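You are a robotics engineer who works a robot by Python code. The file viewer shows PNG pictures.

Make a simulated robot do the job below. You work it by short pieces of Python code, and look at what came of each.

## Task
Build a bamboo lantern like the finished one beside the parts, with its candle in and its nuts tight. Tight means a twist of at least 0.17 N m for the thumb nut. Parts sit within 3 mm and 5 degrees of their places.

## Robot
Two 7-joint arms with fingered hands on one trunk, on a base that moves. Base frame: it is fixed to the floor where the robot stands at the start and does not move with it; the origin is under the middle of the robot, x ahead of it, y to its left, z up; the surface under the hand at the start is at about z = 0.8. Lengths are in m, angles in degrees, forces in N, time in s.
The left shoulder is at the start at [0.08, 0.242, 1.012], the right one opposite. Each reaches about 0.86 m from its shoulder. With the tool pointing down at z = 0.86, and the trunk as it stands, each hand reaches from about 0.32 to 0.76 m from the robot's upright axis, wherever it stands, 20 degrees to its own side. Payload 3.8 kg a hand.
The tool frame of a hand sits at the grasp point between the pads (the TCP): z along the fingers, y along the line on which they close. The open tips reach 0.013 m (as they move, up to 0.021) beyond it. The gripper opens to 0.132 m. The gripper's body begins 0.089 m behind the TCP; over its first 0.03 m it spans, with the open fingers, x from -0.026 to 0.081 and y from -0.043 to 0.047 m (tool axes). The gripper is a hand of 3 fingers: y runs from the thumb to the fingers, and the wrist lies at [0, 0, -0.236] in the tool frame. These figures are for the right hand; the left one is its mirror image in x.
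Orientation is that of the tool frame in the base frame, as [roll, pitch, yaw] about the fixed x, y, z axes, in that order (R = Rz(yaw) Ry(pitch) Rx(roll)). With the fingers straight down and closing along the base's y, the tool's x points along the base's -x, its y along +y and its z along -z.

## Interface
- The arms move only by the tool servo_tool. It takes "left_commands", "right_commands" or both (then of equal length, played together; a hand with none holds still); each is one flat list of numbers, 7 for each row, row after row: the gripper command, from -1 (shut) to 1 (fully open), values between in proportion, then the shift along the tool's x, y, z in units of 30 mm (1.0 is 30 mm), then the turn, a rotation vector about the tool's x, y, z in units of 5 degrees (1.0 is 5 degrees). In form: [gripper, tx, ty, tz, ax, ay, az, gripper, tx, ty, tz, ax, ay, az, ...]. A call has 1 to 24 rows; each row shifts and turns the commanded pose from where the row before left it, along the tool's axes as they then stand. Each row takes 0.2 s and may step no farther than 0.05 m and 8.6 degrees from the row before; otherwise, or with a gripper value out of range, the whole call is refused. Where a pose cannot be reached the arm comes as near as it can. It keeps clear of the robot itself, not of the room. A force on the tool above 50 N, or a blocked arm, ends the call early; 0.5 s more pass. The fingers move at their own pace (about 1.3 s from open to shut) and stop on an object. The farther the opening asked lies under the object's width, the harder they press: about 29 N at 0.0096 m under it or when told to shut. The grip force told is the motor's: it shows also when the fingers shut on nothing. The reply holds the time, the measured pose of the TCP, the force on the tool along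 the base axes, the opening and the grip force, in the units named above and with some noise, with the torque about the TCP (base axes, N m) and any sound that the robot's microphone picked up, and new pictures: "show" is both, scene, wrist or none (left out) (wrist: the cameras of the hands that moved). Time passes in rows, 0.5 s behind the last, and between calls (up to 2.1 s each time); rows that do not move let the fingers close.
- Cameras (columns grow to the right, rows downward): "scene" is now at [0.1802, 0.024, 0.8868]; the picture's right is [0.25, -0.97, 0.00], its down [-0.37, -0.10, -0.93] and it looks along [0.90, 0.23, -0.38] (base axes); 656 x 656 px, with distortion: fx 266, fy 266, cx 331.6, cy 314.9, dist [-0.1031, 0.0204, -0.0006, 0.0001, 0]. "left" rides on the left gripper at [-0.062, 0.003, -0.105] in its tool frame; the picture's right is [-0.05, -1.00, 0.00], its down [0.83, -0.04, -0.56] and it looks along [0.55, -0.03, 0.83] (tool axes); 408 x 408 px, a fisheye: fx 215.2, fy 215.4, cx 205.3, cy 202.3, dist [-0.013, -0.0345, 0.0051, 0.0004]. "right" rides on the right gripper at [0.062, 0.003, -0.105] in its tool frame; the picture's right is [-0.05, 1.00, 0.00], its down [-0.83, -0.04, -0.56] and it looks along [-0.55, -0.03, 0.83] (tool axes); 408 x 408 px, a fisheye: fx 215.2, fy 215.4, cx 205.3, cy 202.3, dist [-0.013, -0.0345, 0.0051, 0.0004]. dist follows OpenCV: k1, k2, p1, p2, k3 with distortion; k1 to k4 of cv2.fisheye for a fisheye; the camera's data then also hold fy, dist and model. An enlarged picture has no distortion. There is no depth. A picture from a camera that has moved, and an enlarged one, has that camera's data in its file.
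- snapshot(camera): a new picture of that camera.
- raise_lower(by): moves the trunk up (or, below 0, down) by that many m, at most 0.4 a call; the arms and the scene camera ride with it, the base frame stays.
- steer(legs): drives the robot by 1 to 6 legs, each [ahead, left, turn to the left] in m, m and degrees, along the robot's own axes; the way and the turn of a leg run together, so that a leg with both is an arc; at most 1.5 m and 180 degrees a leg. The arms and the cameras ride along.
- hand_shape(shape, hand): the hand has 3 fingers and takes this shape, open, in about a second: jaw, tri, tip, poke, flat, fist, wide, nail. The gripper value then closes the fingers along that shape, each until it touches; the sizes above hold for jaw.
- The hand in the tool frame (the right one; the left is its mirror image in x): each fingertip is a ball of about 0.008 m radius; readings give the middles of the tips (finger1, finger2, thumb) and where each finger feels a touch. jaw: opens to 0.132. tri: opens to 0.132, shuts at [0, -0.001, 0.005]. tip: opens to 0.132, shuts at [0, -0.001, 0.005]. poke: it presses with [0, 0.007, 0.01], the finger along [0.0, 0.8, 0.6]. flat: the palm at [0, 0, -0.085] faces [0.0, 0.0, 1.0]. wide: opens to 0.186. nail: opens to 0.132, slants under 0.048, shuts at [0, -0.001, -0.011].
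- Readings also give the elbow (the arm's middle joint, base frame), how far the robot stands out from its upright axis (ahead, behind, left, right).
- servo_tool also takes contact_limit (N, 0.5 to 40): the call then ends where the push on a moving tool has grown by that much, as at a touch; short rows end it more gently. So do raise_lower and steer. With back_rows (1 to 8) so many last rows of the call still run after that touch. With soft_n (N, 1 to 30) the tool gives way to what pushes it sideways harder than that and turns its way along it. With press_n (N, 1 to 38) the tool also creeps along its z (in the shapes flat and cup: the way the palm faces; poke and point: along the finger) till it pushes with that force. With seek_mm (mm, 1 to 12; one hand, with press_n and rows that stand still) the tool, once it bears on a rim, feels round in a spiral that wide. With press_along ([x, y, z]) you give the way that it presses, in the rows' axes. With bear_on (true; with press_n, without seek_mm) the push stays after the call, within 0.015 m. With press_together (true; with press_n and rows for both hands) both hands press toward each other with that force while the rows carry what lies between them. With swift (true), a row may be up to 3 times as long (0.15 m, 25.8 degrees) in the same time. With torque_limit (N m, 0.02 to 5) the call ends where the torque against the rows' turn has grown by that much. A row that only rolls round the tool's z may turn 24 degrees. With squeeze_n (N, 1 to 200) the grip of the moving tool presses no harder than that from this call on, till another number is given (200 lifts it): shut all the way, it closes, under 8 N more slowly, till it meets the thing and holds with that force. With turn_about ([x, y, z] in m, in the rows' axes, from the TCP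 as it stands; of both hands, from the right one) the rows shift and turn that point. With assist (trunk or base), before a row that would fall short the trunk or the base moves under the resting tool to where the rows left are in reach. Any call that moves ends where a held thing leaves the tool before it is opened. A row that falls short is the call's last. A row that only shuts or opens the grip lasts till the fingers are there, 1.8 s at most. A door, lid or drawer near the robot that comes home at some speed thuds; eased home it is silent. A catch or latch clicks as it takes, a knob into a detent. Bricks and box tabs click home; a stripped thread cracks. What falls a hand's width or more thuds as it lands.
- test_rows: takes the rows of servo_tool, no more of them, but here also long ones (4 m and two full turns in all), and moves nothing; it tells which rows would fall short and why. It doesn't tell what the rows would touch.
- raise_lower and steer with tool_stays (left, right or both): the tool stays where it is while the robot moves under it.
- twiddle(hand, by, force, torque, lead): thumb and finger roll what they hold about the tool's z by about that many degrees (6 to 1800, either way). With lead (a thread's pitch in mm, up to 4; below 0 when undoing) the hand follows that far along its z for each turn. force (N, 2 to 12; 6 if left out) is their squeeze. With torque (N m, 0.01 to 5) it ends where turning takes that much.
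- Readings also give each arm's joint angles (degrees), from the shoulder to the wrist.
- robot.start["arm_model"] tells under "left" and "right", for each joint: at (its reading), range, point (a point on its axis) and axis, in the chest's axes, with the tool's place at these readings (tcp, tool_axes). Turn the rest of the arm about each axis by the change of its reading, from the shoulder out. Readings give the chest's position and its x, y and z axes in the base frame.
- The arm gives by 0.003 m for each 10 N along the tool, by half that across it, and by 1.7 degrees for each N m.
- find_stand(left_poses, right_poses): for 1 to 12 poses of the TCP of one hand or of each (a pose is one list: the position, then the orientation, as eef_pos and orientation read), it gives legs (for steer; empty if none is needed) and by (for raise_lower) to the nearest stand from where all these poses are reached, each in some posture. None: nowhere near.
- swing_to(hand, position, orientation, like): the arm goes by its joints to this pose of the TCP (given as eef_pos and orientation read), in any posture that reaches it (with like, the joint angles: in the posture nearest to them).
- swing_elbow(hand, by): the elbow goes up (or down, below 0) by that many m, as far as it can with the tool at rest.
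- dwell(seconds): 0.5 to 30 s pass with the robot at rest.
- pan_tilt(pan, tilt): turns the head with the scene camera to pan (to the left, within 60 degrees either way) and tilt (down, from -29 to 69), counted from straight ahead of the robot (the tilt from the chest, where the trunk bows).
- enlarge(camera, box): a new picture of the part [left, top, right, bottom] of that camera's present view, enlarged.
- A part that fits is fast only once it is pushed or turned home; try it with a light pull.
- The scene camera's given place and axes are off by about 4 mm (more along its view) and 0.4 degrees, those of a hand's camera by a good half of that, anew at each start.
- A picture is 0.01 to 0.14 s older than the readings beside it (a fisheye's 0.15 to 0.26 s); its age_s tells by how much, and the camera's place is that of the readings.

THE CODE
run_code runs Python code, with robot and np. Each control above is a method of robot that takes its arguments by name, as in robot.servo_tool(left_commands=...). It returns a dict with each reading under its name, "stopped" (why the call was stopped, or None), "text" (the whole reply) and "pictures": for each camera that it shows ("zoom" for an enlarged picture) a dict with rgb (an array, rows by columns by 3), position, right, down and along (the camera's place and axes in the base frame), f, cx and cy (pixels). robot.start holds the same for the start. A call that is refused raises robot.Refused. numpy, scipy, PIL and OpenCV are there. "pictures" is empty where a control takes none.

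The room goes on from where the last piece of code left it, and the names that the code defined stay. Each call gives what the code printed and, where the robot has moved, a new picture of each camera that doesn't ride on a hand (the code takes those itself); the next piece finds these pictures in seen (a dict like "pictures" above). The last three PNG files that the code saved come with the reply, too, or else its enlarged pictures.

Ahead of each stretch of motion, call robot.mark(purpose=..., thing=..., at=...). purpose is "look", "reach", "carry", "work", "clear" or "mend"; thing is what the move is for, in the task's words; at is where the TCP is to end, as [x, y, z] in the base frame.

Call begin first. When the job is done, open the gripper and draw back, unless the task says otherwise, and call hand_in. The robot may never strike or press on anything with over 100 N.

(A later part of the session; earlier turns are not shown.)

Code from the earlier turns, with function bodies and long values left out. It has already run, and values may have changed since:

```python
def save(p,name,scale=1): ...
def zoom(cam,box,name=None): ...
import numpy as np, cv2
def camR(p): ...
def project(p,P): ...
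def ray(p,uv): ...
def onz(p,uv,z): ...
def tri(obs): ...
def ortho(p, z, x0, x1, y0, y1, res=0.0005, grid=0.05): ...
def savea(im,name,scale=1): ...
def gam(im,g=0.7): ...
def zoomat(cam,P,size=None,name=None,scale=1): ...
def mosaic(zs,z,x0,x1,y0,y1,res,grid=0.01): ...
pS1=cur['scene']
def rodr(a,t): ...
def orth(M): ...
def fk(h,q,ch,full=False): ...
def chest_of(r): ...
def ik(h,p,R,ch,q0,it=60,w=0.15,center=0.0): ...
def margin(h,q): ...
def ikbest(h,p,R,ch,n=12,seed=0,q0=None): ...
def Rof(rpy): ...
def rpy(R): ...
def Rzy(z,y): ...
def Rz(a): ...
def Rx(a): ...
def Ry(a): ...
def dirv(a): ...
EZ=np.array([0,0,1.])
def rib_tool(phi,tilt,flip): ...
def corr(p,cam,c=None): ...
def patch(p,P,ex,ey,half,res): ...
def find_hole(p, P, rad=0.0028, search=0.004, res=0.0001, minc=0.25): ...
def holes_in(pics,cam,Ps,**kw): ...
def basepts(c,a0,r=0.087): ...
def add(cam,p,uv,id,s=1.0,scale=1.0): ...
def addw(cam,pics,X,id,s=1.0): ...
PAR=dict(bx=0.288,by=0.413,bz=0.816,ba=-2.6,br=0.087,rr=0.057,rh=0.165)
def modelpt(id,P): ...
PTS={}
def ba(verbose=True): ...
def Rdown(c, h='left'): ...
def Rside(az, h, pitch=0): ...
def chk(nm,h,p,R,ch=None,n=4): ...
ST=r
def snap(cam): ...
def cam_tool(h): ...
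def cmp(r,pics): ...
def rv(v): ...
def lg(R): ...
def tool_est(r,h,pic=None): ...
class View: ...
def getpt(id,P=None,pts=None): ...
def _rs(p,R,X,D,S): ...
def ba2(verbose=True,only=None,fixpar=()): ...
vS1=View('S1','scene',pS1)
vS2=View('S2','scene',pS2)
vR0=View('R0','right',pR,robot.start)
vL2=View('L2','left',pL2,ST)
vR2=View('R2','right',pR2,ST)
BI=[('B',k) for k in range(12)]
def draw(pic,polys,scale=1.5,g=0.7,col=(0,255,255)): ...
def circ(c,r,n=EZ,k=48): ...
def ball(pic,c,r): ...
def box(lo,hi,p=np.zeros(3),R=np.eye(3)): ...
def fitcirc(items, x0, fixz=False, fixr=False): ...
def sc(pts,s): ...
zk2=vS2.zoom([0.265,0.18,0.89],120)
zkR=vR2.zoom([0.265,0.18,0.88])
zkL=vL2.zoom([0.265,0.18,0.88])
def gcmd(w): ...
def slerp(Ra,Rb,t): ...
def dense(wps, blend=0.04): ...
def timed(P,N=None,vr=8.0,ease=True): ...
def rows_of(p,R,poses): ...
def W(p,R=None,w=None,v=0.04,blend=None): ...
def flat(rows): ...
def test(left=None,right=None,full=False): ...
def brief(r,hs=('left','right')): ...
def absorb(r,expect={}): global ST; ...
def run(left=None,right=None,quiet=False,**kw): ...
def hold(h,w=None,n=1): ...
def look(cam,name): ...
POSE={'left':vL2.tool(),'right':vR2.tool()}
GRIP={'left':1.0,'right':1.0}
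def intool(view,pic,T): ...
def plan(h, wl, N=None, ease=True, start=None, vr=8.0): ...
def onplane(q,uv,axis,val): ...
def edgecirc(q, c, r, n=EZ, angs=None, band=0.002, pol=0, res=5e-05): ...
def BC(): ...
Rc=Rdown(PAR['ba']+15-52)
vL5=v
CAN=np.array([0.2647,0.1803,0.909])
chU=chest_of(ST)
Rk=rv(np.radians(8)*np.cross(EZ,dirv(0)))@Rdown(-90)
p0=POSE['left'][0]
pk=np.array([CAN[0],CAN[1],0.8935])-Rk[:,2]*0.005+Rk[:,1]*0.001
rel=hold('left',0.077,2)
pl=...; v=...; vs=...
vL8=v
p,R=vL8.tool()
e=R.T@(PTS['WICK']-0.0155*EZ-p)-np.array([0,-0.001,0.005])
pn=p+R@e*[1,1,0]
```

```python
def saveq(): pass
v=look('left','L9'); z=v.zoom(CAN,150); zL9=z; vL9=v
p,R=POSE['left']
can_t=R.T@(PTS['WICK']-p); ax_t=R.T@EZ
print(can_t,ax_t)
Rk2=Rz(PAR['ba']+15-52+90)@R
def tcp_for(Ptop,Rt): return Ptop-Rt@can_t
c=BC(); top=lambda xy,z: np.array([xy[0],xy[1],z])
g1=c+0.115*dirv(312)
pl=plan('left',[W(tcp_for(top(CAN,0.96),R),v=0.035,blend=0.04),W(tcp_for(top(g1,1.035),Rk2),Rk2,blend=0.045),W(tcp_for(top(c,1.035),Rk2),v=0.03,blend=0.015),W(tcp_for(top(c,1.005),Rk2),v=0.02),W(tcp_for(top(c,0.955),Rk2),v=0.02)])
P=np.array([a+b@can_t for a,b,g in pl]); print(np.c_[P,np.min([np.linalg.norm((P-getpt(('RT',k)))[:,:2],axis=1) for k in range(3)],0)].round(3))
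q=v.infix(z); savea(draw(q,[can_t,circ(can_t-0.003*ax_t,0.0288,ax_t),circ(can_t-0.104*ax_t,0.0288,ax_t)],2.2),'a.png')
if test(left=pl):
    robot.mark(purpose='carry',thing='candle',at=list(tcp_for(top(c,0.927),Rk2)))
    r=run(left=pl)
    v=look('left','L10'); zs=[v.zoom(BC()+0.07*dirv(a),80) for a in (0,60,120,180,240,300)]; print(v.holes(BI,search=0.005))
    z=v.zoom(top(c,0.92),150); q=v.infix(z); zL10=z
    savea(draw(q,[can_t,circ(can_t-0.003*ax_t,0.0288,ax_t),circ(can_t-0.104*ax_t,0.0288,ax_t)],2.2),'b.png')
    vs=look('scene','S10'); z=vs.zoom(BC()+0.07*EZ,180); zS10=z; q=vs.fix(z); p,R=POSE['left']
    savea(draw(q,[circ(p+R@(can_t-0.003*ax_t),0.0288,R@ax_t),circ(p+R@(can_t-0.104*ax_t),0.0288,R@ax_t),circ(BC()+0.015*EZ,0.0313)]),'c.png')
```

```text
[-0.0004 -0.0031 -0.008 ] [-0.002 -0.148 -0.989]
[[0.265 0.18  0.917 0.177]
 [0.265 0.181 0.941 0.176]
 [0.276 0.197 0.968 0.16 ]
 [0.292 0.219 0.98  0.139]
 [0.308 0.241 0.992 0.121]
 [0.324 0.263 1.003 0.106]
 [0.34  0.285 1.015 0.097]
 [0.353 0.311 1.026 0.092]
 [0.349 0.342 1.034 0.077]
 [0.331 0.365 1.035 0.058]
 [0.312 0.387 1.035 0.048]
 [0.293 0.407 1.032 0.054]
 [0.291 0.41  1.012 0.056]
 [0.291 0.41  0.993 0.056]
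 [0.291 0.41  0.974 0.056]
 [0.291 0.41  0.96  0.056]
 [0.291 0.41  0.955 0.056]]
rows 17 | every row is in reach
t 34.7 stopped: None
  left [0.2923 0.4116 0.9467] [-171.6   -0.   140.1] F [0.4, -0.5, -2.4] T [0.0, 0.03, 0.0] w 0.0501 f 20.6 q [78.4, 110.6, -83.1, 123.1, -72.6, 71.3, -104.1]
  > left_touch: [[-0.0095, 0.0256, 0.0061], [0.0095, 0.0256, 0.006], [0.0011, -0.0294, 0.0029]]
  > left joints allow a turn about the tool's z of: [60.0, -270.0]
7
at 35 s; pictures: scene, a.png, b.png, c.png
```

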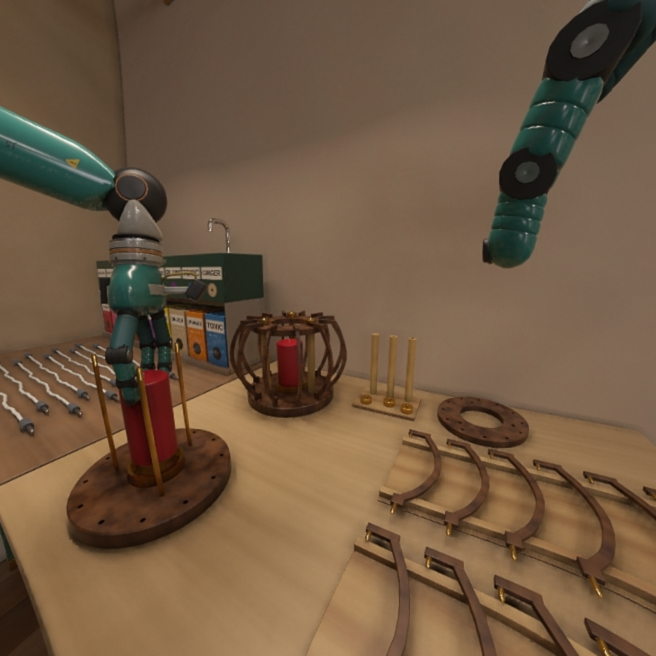

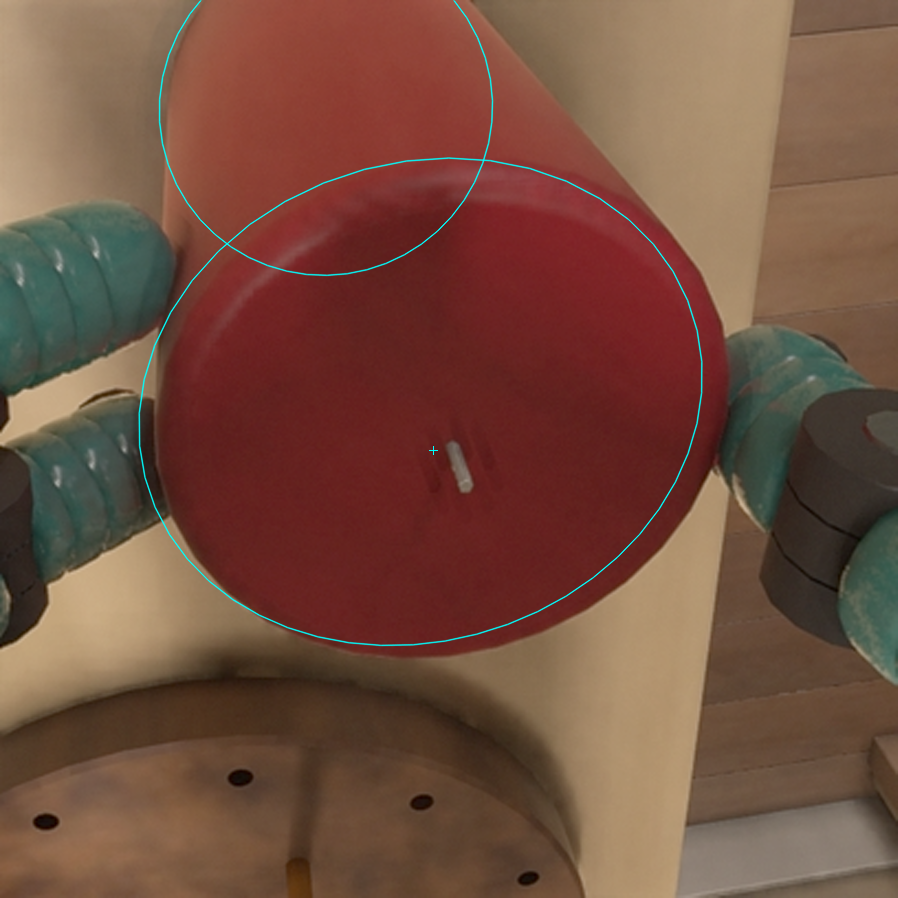

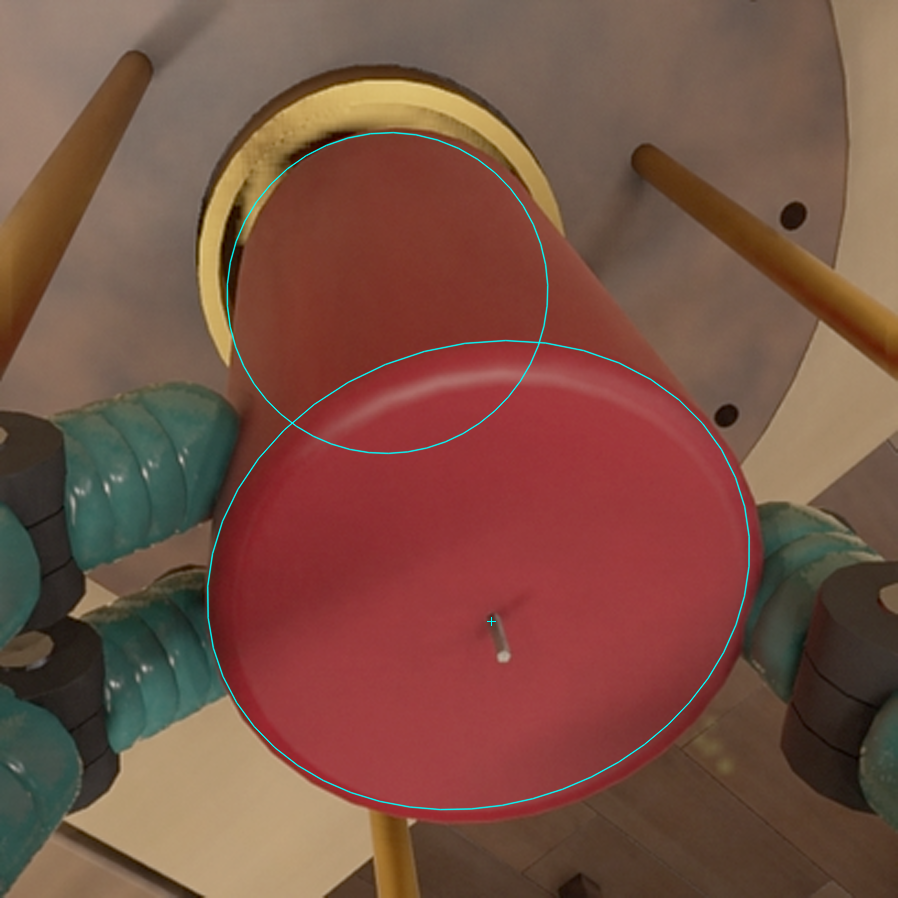

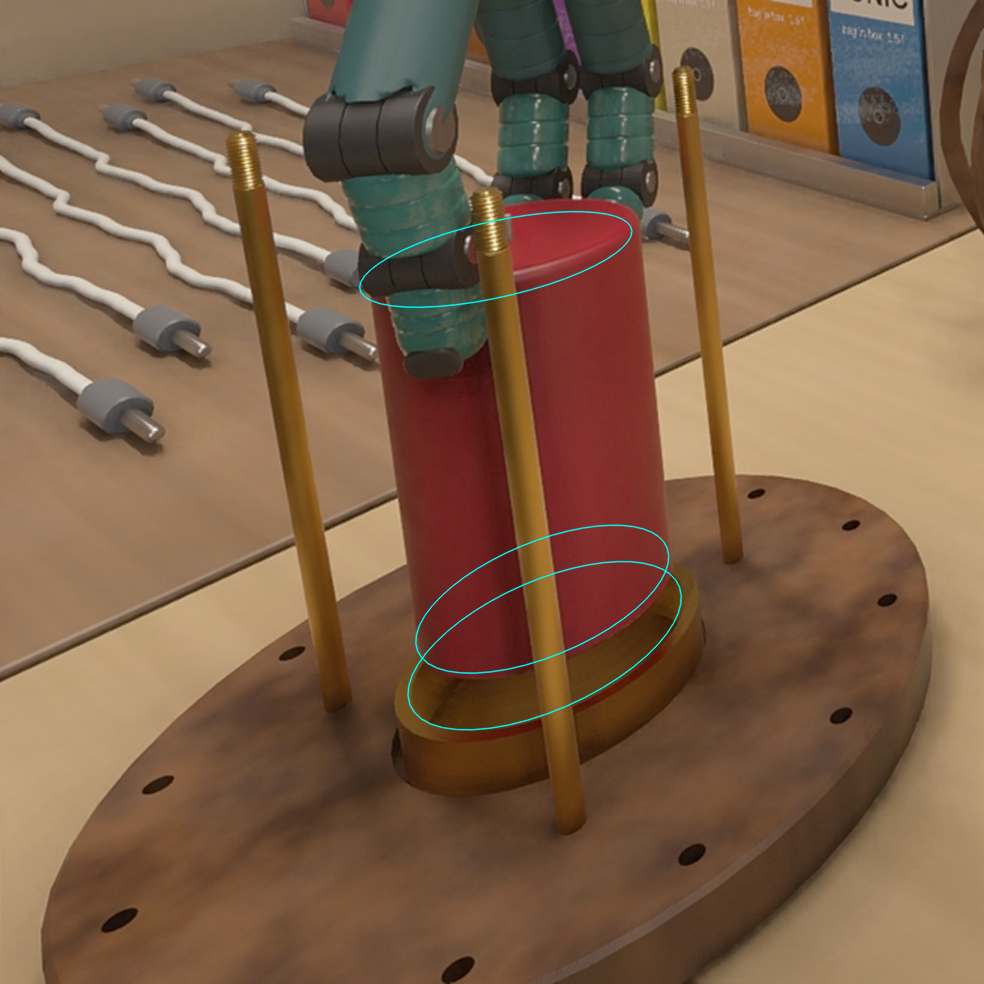

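```python
vL10=v; vS10=vs
zs=[vS10.zoom(BC()+0.06*dirv(a)) for a in (0,90,180,270)]; print(vS10.holes(BI))
ba2(0)
qh=vL10.fix(zL10); qs=vS10.fix(zS10)
xb,e=fitcirc([(qh,sc([(400,128),(300,160),(490,160),(250,225)],2.2)),(qs,sc([(480,680),(425,658),(600,640),(655,595)],1.5))],[0.291,0.41,0.85,0.0285],fixr=True); print('bottom',xb,e)
xc,e=fitcirc([(qh,sc([(385,79),(198,262),(250,130),(505,125)],2.2)),(qs,sc([(395,712),(470,741),(698,598),(620,695)],1.5))],[0.291,0.41,0.8375,0.0349],fixr=True); print('cup',xc,e,'base',BC())
savea(np.hstack([draw(qh,[circ(xb[:3],xb[3]),circ(xc[:3],xc[3])],1.6)[:652],draw(qs,[circ(xb[:3],xb[3]),circ(xc[:3],xc[3])],1.0)[:652]]),'a.png')
POSE['left']=vL10.tool(); p,R=POSE['left']
d=(xc[:3]-xb[:3])*[1,1,0]; print(d)
if np.linalg.norm(d)<0.004:
    g=GRIP['left']; pl=[(p+d-z*EZ,R,g) for z in (0.003,0.008,0.013,0.018,0.022,0.026,0.029,0.032,0.035)]
    r=run(left=pl,contact_limit=5); print('went down',p[2]-POSE['left'][0][2])
    vs=look('scene','tmp'); z=vs.zoom(BC()+0.05*EZ,150); savea(gam(z['rgb']),'b.png',1.3)
```

```text
10
bottom [0.2918 0.4086 0.8495 0.0285] 0.7466782270398424
cup [0.2916 0.4098 0.8357 0.0349] 1.1796154812857251 base [0.2907 0.41   0.8223]
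[-0.0001  0.0011 -0.    ]
t 36.9 stopped: stopped in row 9 (left hand): the force on the tool changed by as much as was asked; the commanded pose now lies on the row's line, as far along as the tool got
  left [0.2927 0.4127 0.9185] [-171.7   -0.1  140. ] F [-0.5, -0.8, -1.5] T [-0.02, 0.02, 0.01] w 0.0503 f 19.9 q [75.1, 108.9, -84.8, 122.7, -75.4, 67.0, -104.0]
  > left_touch: [[-0.0098, 0.0256, 0.0055], [0.0085, 0.0261, 0.0059], [0.0007, -0.0306, 0.0024]]
  > left joints allow a turn about the tool's z of: [60.0, -270.0]
  > stopped in row 9 (left hand): the force on the tool changed by as much as was asked; the commanded pose now lies on the row's line, as far along as the tool got
went down 0.028274971884346356
at 37 s; pictures: scene, a.png, b.png
```

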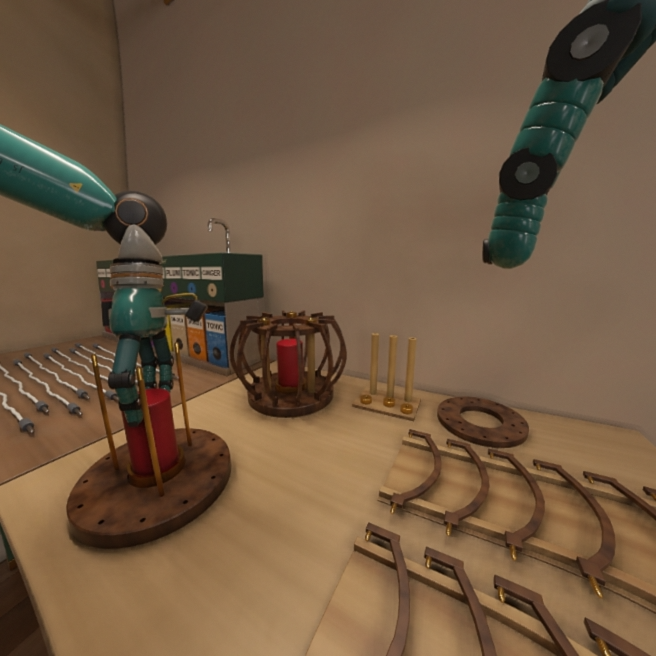

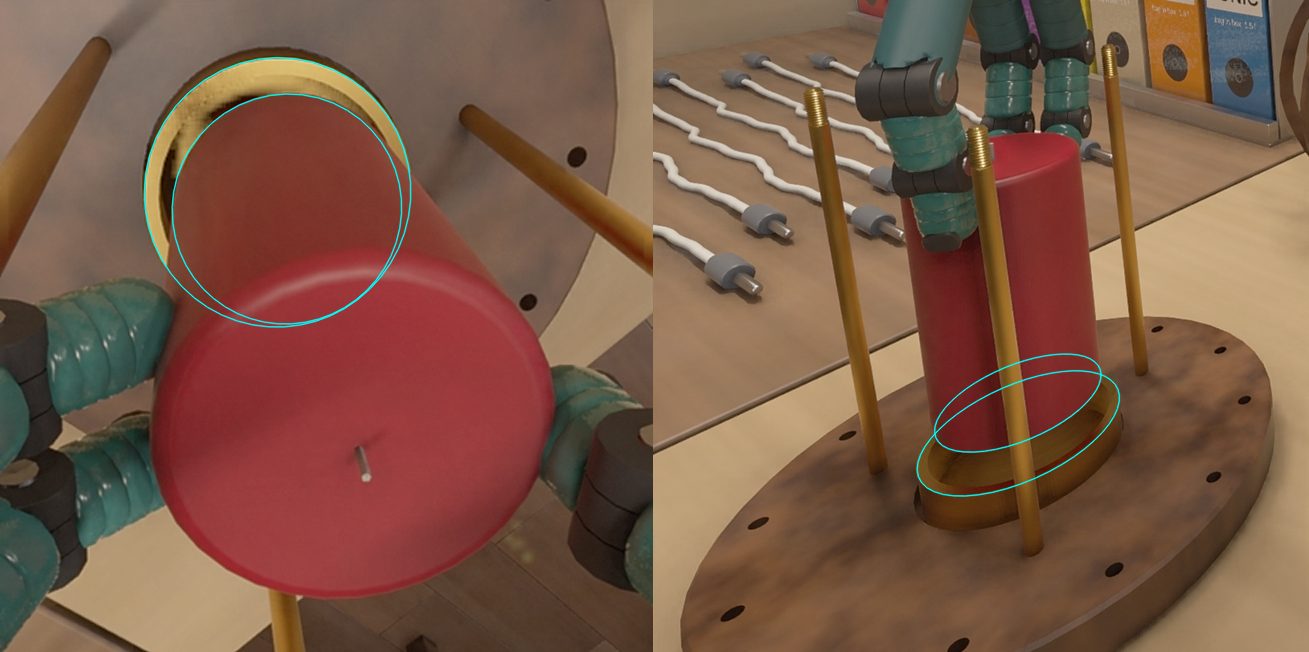

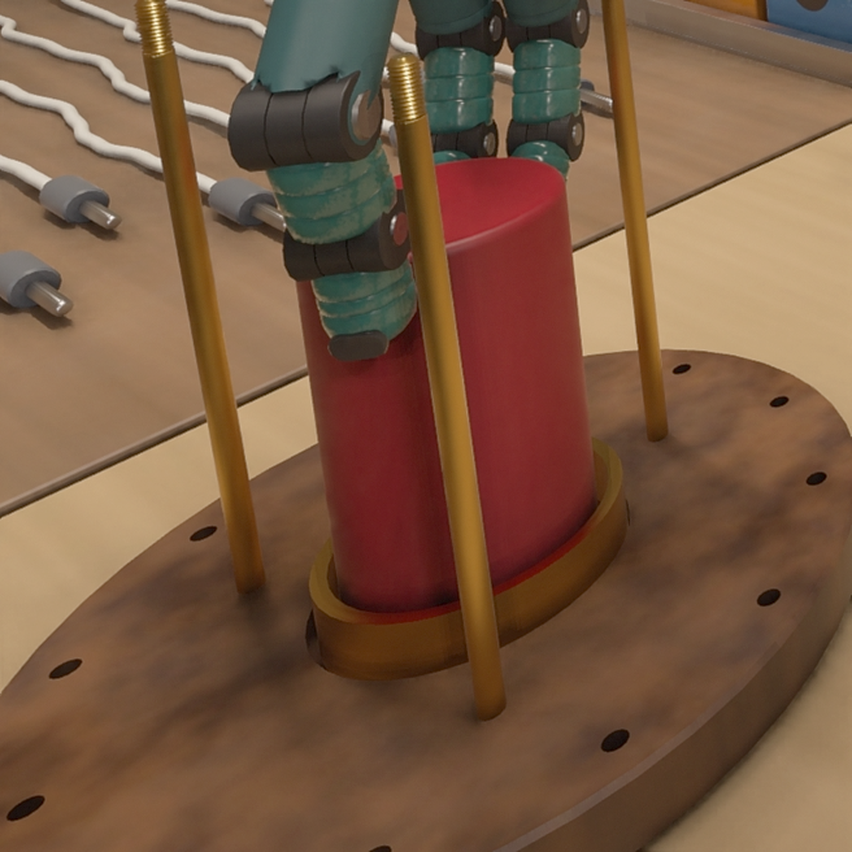

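```python
v=look('left','L11'); vL11=v
z=zoom('left',[250,100,408,330]); q=v.fix(z); zbody=z
ls=[]
for x,c in ((0.0,(0,0,255)),(0.05,(0,255,0)),(0.1,(255,255,0)),(0.15,(255,0,0))):
    ls.append((np.array([[x,y,0.8] for y in np.linspace(-0.15,0.15,7)]),c))
    ls.append((np.array([[x,0.08,zz] for zz in np.linspace(0.45,1.0,12)]),c))
savea(draw(q,ls,2.4),'a.png')
savea(draw(vL2.fix(),ls,2.4),'b.png')
savea(draw(vR2.fix(),ls,2.4),'c.png')
```

```text
at 37 s; pictures: a.png, b.png, c.png
```

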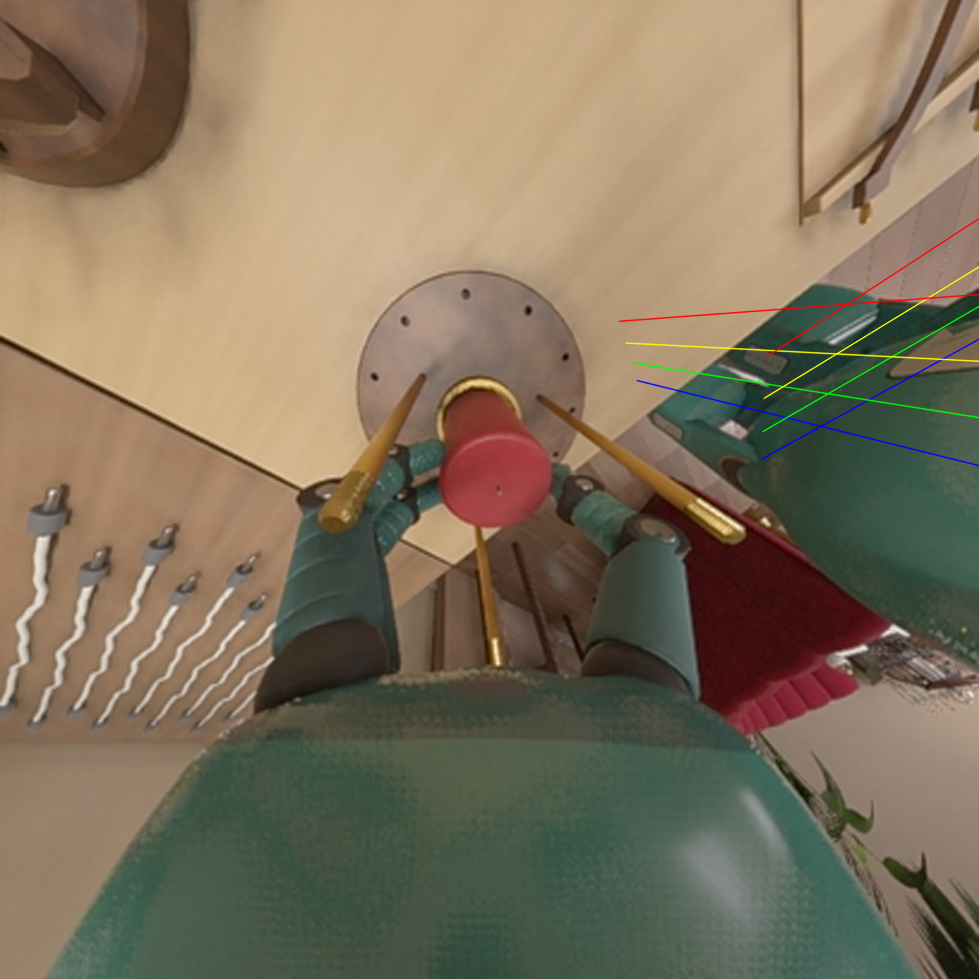

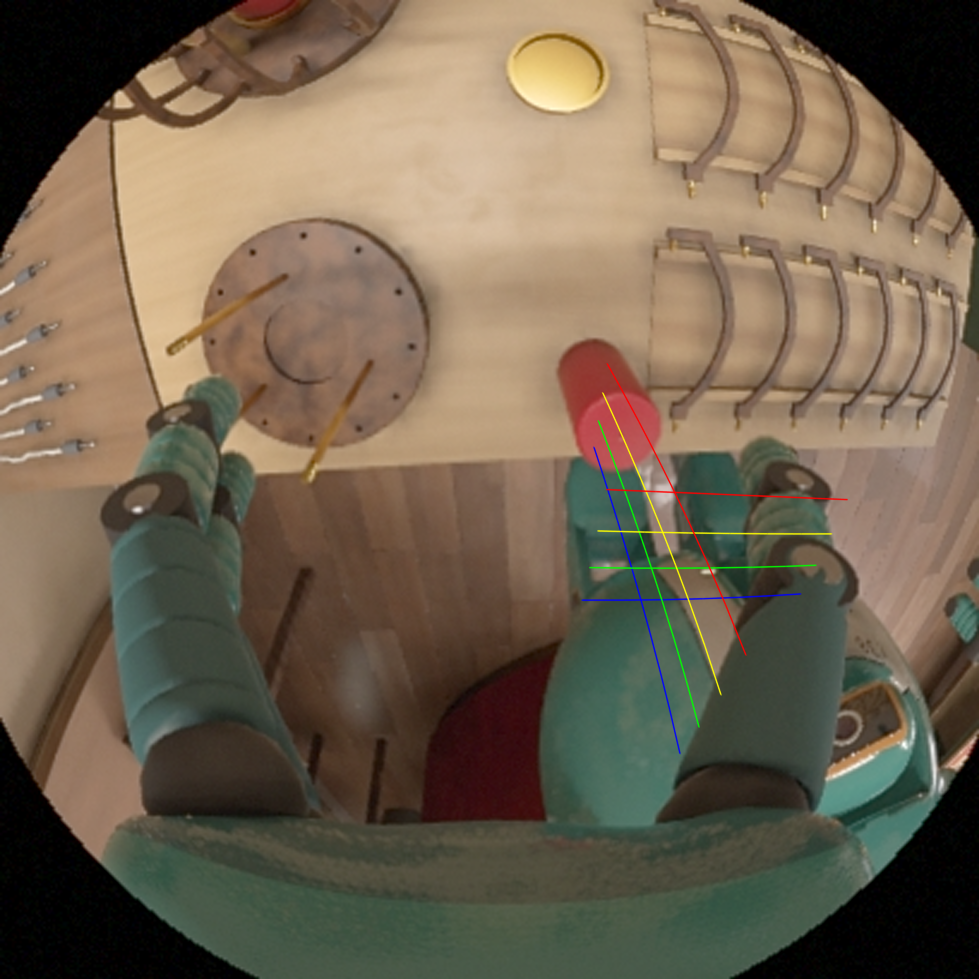

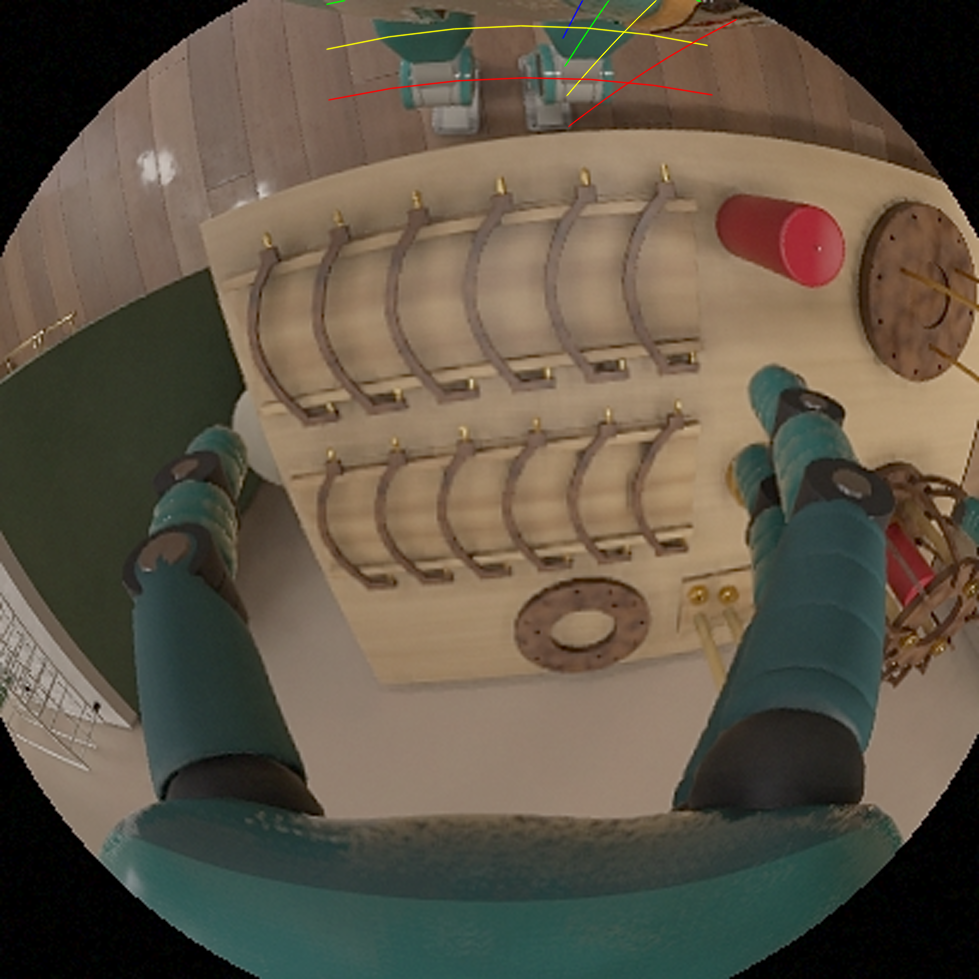

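```python
q=vS1.fix()
for uv in ((20,427),(45,445),(75,650),(128,650),(85,505)):
    print(uv,[onz(q,np.array(uv),z).round(3).tolist() for z in (0.77,0.7,0.6,0.5)])
print(onz(q,np.array([0,392.]),0.802),onz(q,np.array([300,620.]),0.802))
qq=vR0.fix(); print('corners',onz(qq,np.array([84,92.]),0.802),onz(qq,np.array([158,284.]),0.802))
ql=vL2.fix(); print('left edge',onz(ql,np.array([66,168.]),0.802),onz(ql,np.array([47,55.]),0.802))
im=gam(pS1['rgb'],0.5)[380:656,0:276]; savea(im,'a.png',3)
chU=chest_of(ST)
def stand(x,y,a,ch=None):
    ch=ch or chU; return (np.array([x,y,0])+Rz(a)@ch[0],Rz(a)@ch[1])
qref=np.array([90,80,-85,100,-80,75,-70.])
def marg(h,p,R,ch,q0):
    q,e,a=ik(h,np.array(p,float),R,ch,q0,it=30,center=0.3)
    return (margin(h,q)[:6].min() if e<0.001 and a<0.5 else -1000*e),q
rods=[getpt(('RB',k))*[1,1,0] for k in range(3)]
need={'T0':PTS['T0']-0.01*EZ,'T0up':PTS['T0']+0.03*EZ,'T2':PTS['T2']-0.01*EZ,'ringc':[0.717,0.057,0.816],'ringn':[0.657,0.065,0.816],'N0':[0.654,0.278,0.818]}
for k in range(3): need['hi%d'%k]=rods[k]+1.125*EZ; need['lo%d'%k]=rods[k]+0.95*EZ
print(list(need))
for x,y,a in ((0.11,-0.12,0),(0.11,-0.08,0),(0.10,-0.10,-5),(0.08,-0.10,-10),(0.05,-0.10,-20),(0.06,-0.13,-20),(0.10,-0.05,-5)):
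    ch=stand(x,y,a); print(x,y,a,[int(marg('left',p,Rdown(0),ch,qref)[0]) for p in need.values()])
```

```text
(20, 427) [[0.158, 0.383, 0.77], [0.157, 0.554, 0.7], [0.155, 0.798, 0.6], [0.154, 1.043, 0.5]]
(45, 445) [[0.169, 0.33, 0.77], [0.173, 0.475, 0.7], [0.179, 0.681, 0.6], [0.185, 0.887, 0.5]]
(75, 650) [[0.16, 0.159, 0.77], [0.16, 0.216, 0.7], [0.159, 0.298, 0.6], [0.158, 0.381, 0.5]]
(128, 650) [[0.17, 0.142, 0.77], [0.175, 0.191, 0.7], [0.182, 0.262, 0.6], [0.189, 0.332, 0.5]]
(85, 505) [[0.176, 0.234, 0.77], [0.183, 0.329, 0.7], [0.193, 0.466, 0.6], [0.204, 0.602, 0.5]]
[0.1524 0.3983 0.802 ] [0.2013 0.0834 0.802 ]
corners [ 0.231  -0.2736  0.802 ] [ 0.8339 -0.2155  0.802 ]
left edge [0.2302 0.5865 0.802 ] [0.5123 0.613  0.802 ]
['T0', 'T0up', 'T2', 'ringc', 'ringn', 'N0', 'hi0', 'lo0', 'hi1', 'lo1', 'hi2', 'lo2']
0.11 -0.12 0 [33, 30, 34, 42, 45, 46, 13, 18, 1, 5, 1, 4]
0.11 -0.08 0 [34, 31, 34, 40, 45, 46, 13, 17, 1, 3, 2, -3]
0.1 -0.1 -5 [34, 31, 34, 43, 46, 48, 6, 12, -12, -3, -1, -1]
0.08 -0.1 -10 [35, 31, 35, 43, 46, 49, 2, 8, -23, -16, -12, -13]
0.05 -0.1 -20 [36, 31, 35, 45, 48, 52, -11, 1, -46, -11, -41, -37]
0.06 -0.13 -20 [36, 32, 36, 46, 49, 53, -14, 1, -43, -3, -48, -42]
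0.1 -0.05 -5 [35, 31, 35, 42, 45, 47, 7, 11, -13, -13, 1, -11]
at 37 s; pictures: a.png
```

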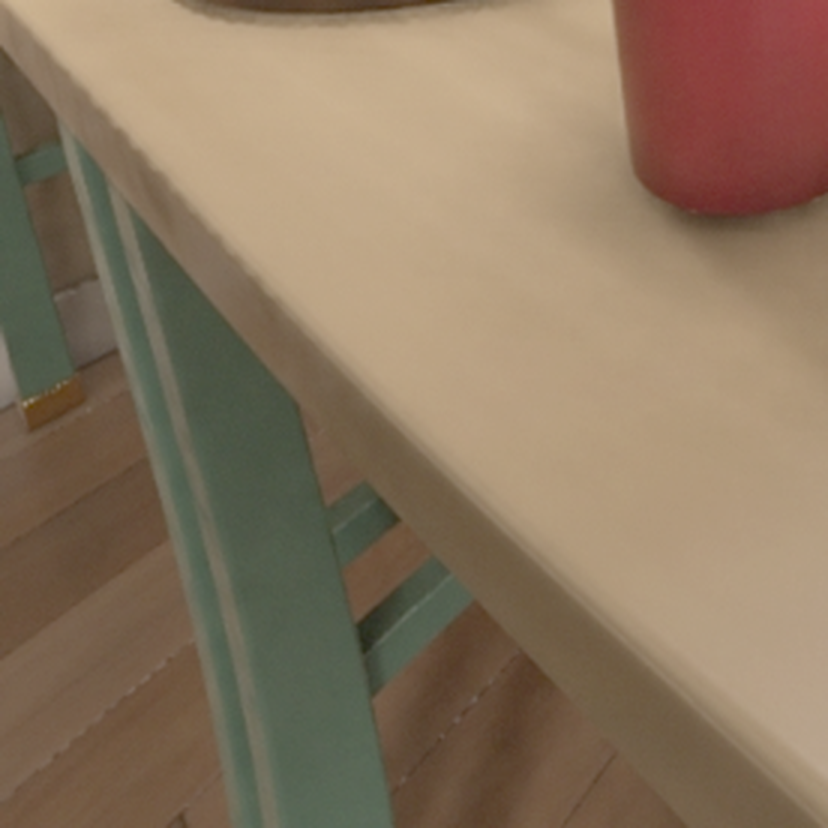

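```python
need={'T0':PTS['T0']-0.027*EZ,'T0up':PTS['T0']+0.02*EZ,'T2':PTS['T2']-0.027*EZ,'ringc':[0.717,0.057,0.816],'N0':[0.654,0.278,0.818]}
for k in range(3): need['hi%d'%k]=rods[k]+1.106*EZ; need['lo%d'%k]=rods[k]+0.934*EZ
need['ringpl']=BC()+0.19*EZ
for a in (147,177,207,237,267): need['rib%d'%a]=BC()+0.085*dirv(a)+0.165*EZ
needR={'r1':[0.315,0.074,0.823],'r6':[0.346,-0.23,0.823],'r7':[0.515,0.095,0.823],'r5':[0.34,-0.17,0.823]}
qrefR=np.array([90,70,-85,100,-80,75,-100.])
print(list(need),list(needR))
for x,y,a in ((0.09,-0.07,0),(0.10,-0.07,0),(0.11,-0.07,3),(0.12,-0.07,5),(0.09,-0.04,0),(0.0,0,20),(0.03,-0.04,15),(0.05,-0.06,10),(0.06,-0.05,20)):
    ch=stand(x,y,a); print(x,y,a,[int(marg('left',p,Rdown(0),ch,qref)[0]) for p in need.values()],[int(marg('right',p,Rdown(186,'right'),ch,qrefR)[0]) for p in needR.values()])
```

```text
['T0', 'T0up', 'T2', 'ringc', 'N0', 'hi0', 'lo0', 'hi1', 'lo1', 'hi2', 'lo2', 'ringpl', 'rib147', 'rib177', 'rib207', 'rib237', 'rib267'] ['r1', 'r6', 'r7', 'r5']
0.09 -0.07 0 [34, 30, 34, 18, 45, 17, 19, 1, 8, 6, -1, 8, -12, -20, -10, -10, -4] [24, 4, -116, 8]
0.1 -0.07 0 [35, 31, 35, 31, 46, 15, 17, 1, 6, 4, -2, 6, -17, -25, -15, -12, -6] [24, 3, -84, 6]
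0.11 -0.07 3 [35, 31, 34, 28, 45, 19, 17, 1, 9, 6, -2, 9, -6, -18, -9, -12, -5] [25, -1, -40, 3]
0.12 -0.07 5 [35, 31, 35, 29, 45, 21, 17, 2, 10, 6, -2, 9, -2, -15, -9, -12, -5] [26, -6, -49, 1]
0.09 -0.04 0 [34, 31, 34, -1, 45, 19, 14, 1, 7, 3, -6, 6, -14, -16, -15, -17, -8] [29, 3, -82, 5]
0.0 0 20 [-108, -105, -117, -159, -86, 23, 38, 20, 26, 24, 20, 30, 21, 13, 10, 13, 21] [27, -4, -91, 4]
0.03 -0.04 15 [-48, -51, -73, -109, -46, 20, 36, 18, 23, 20, 14, 24, 19, 10, 6, 7, 13] [34, 2, -68, 4]
0.05 -0.06 10 [-31, -30, -39, -70, -15, 18, 30, 20, 20, 16, 9, 20, 17, 8, 2, 2, 8] [37, 3, -102, 6]
0.06 -0.05 20 [-62, -60, -66, -96, -39, 20, 36, 18, 24, 20, 14, 24, 20, 11, 6, 7, 13] [30, -9, -33, -5]
at 37 s; pictures: none, as the robot has not moved
```

```python
def marg2(h,p,R,ch,qs):
    best=(-999,None)
    for q0 in qs:
        q,e,a=ik(h,np.array(p,float),R,ch,q0,it=30,center=0.3)
        m=margin(h,q)[:6].min() if e<0.001 and a<0.5 else -1000*e
        if m>best[0]: best=(m,q)
    return best
QS=[np.array([90,70,-85,100,-80,75,0.]),np.array([110,30,-80,90,-60,90,0.])]
need={'T0':PTS['T0']-0.02*EZ,'T0up':PTS['T0']+0.02*EZ,'T2':PTS['T2']-0.02*EZ,'ringc':[0.717,0.057,0.816],'N0':[0.654,0.278,0.818]}
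for k in range(3): need['hi%d'%k]=rods[k]+1.113*EZ; need['lo%d'%k]=rods[k]+0.94*EZ
need['ringpl']=BC()+0.19*EZ
print(list(need))
for sx,sy,a in ((0.12,0.10,35),(0.12,0.10,45),(0.12,0.06,35),(0.13,0.03,35),(0.13,0.03,45),(0.14,0.0,45),(0.13,0.05,25),(0.16,-0.02,50)):
    b=np.array([sx,sy,0])-Rz(a)@np.array([0.0085,-0.243,0]); ch=stand(b[0],b[1],a)
    print(b[:2].round(3),a,[int(marg2('right',p,Rdown(a,'right'),ch,QS)[0]) for p in need.values()],'head',(b+Rz(a)@[0.2,0,0])[:2].round(2))
print(list(needR))
for x,y,a in ((0,0,20),(0,0.05,20),(-0.02,0.05,20),(-0.03,0.1,20),(-0.05,0.12,25),(-0.05,0.1,15),(-0.03,0.05,10),(-0.06,0.15,20),(-0.08,0.2,25)):
    ch=stand(x,y,a)
    print(x,y,a,[int(marg2('right',p,Rdown(6,'right'),ch,QS)[0]) for p in list(needR.values())+[[0.545,-0.21,0.823]]],[int(marg2('left',BC()+0.085*dirv(aa)+0.165*EZ,Rdown(0),ch,[qref])[0]) for aa in range(-3,357,30)])
# floor map from the left camera
savea(ortho(vL2.fix(),0.0,-1.0,0.4,-0.4,1.4,0.002,0.1),'a.png')
savea(ortho(vL5.fix(),0.0,-1.0,0.4,-0.4,1.4,0.002,0.1),'b.png')
```

```text
['T0', 'T0up', 'T2', 'ringc', 'N0', 'hi0', 'lo0', 'hi1', 'lo1', 'hi2', 'lo2', 'ringpl']
[-0.026  0.294] 35 [34, 30, 34, 40, 46, 28, 25, 28, 21, 13, 5, 17] head [0.14 0.41]
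[-0.058  0.266] 45 [34, 30, 35, 38, 47, 25, 25, 28, 21, 13, 5, 17] head [0.08 0.41]
[-0.026  0.254] 35 [32, 29, 34, 41, 45, 28, 33, 31, 30, 19, 12, 25] head [0.14 0.37]
[-0.016  0.224] 35 [32, 29, 34, 46, 44, 28, 38, 31, 36, 24, 17, 30] head [0.15 0.34]
[-0.048  0.196] 45 [32, 29, 34, 46, 45, 27, 38, 29, 36, 24, 17, 30] head [0.09 0.34]
[-0.038  0.166] 45 [32, 28, 34, 49, 44, 27, 39, 29, 41, 29, 22, 36] head [0.1  0.31]
[0.02  0.267] 25 [33, 30, 34, 45, 44, 30, 34, 32, 32, 20, 14, 26] head [0.2  0.35]
[-0.032  0.13 ] 50 [33, 29, 35, 52, 45, 26, 39, 28, 40, 29, 25, 36] head [0.1  0.28]
['r1', 'r6', 'r7', 'r5']
0 0 20 [27, 3, 45, 3, 46] [34, 33, 33, 33, 31, 21, 13, 10, 13, 21, 31, 34]
0 0.05 20 [18, 5, 46, 2, 46] [34, 34, 34, 34, 24, 15, 8, 6, 10, 19, 29, 35]
-0.02 0.05 20 [21, 9, 45, 6, 52] [34, 34, 34, 34, 28, 18, 12, 10, 15, 23, 33, 35]
-0.03 0.1 20 [16, 13, 46, 9, 53] [35, 34, 34, 34, 25, 16, 10, 10, 16, 25, 35, 36]
-0.05 0.12 25 [12, 16, 47, 11, 55] [34, 34, 34, 35, 32, 23, 17, 18, 24, 34, 36, 35]
-0.05 0.1 15 [23, 20, 45, 16, 49] [34, 34, 34, 34, 24, 15, 10, 10, 15, 25, 35, 35]
-0.03 0.05 10 [31, 17, 43, 15, 47] [34, 34, 34, 31, 22, 12, 5, 4, 8, 16, 26, 35]
-0.06 0.15 20 [15, 23, 46, 17, 52] [35, 34, 34, 35, 27, 18, 14, 16, 23, 33, 37, 35]
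-0.08 0.2 25 [11, 29, 48, 23, 54] [34, 34, 35, 35, 34, 26, 22, 25, 34, 38, 36, 35]
at 37 s; pictures: a.png, b.png
```

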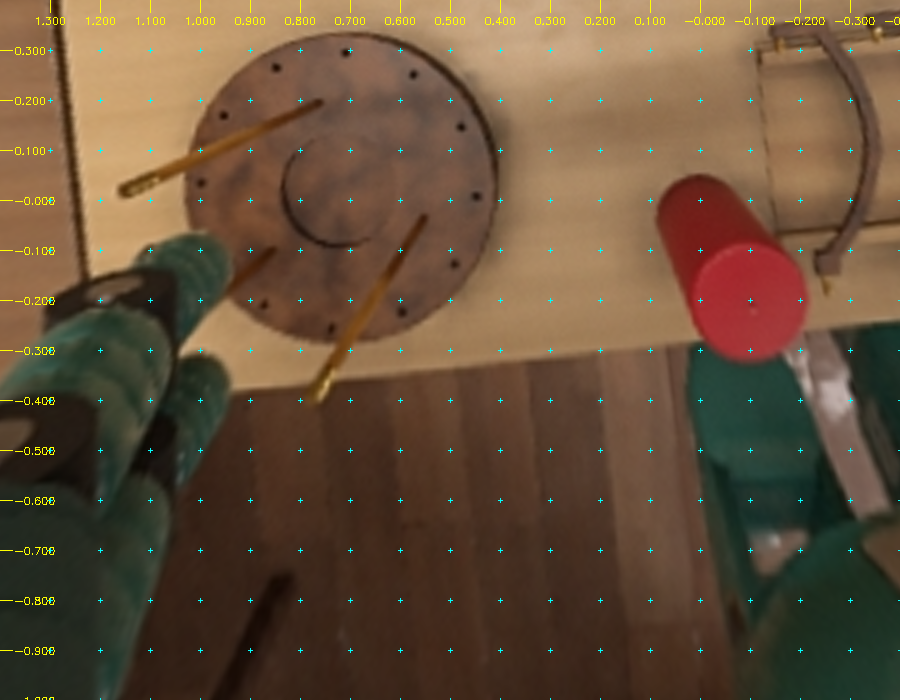

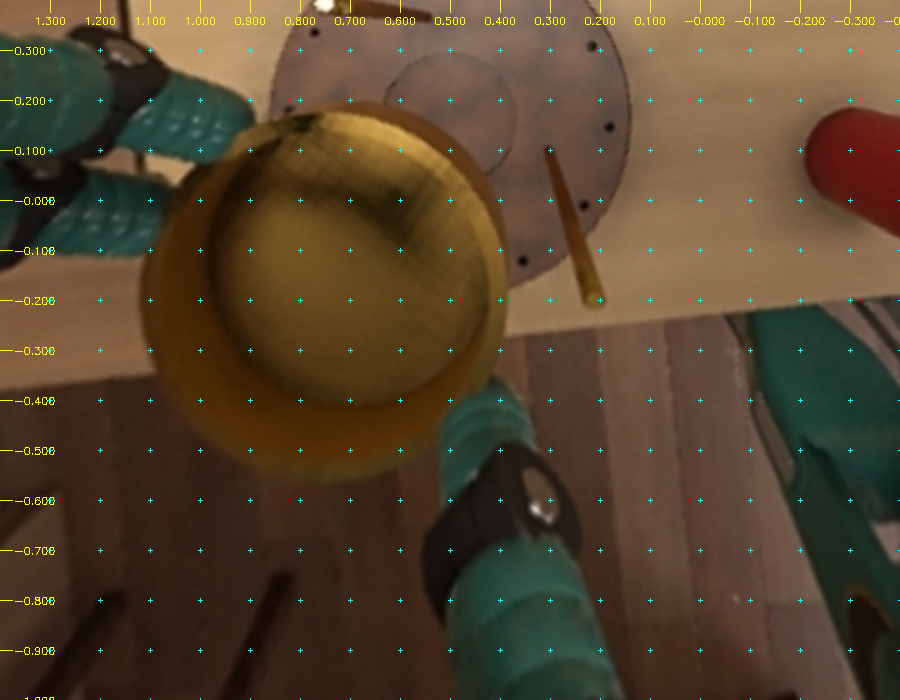

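```python
p0,R0=POSE['left']
pl=hold('left',0.068,2)+plan('left',[W(p0+0.02*EZ,w=0.068,v=0.015),W([p0[0],p0[1],1.04],v=0.03)])
if test(left=pl):
    robot.mark(purpose='clear',thing='candle',at=[p0[0],p0[1],1.04])
    r=run(left=pl)
    v=look('left','L12'); z=v.zoom(BC()+0.08*EZ,110); zs=[v.zoom(BC()+0.07*dirv(a),80) for a in (0,90,180,270)]; print(v.holes(BI))
    savea(draw(v.fix(z),[BC()+0.1045*EZ,circ(BC()+0.015*EZ,0.0349)],2.2),'a.png')
    if not r['stopped']:
        th=45; vv=Rz(-th/2)@np.array([-0.038,0.166,0])/(np.sin(np.radians(th/2))/np.radians(th/2))
        robot.mark(purpose='reach',thing='bamboo tube',at=list(PTS['T2']-0.02*EZ))
        r=robot.steer(legs=[[float(vv[0]),float(vv[1]),th]])
        absorb(r,{'left':None,'right':None}); print(r['text'])
```

```text
rows 9 | every row is in reach
t 39.9 stopped: None
  left [0.2928 0.413  1.0398] [-171.7   -0.1  140. ] F [-0.3, 0.6, 0.3] T [0.04, 0.01, -0.03] w 0.0681 f 0.1 q [83.6, 114.7, -72.2, 120.9, -63.5, 86.1, -105.0]
  > left joints allow a turn about the tool's z of: [60.0, -270.0]
12
clock: 42.5
left_eef_pos: [-0.1225, 0.6681, 1.0393]
left_orientation: [-171.8, 0.1, -175.3]
left_ft_force: [0.5, -0.2, 0.6]
left_torque: [-0.01, 0.01, -0.02]
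left_gripper_width: 0.0681
left_finger_force: 0.0
left_shape: jaw
left_fingertips: [[-0.0122, 0.0421, 0.0045], [0.0121, 0.0422, 0.005], [-0.0006, -0.0425, 0.0044]]
left_joint angles: [83.6, 114.7, -72.3, 120.8, -63.5, 86.0, -105.0]
left_elbow: [-0.3976, 0.5783, 1.2948]
right_eef_pos: [0.1959, 0.3601, 1.1048]
right_orientation: [179.9, 0.1, -135.3]
right_ft_force: [0.1, 0.7, 0.6]
right_torque: [0.0, -0.01, 0.02]
right_gripper_width: 0.1316
right_finger_force: 0.0
right_shape: jaw
right_fingertips: [[0.0121, 0.0742, 0.0054], [-0.0126, 0.0739, 0.0049], [-0.0004, -0.0744, 0.0041]]
right_joint angles: [108.0, 44.4, -60.4, 118.3, -68.2, 98.0, -169.3]
right_elbow: [0.4198, 0.1703, 1.2857]
trunk travel left (down, up): [-0.474, 0.007]
robot x, y, heading: [-0.039, 0.1686, 44.7]
stands out: [0.397, 0.28, 0.617, 0.385]
chest position: [-0.0472, 0.1607, 1.1776]
chest axes: [[0.7003, 0.6963, -0.1574], [-0.705, 0.7092, 0.0005], [0.112, 0.1106, 0.9875]]
head pan, tilt: [34.2, 10.0]
at 42 s; pictures: scene, a.png
```

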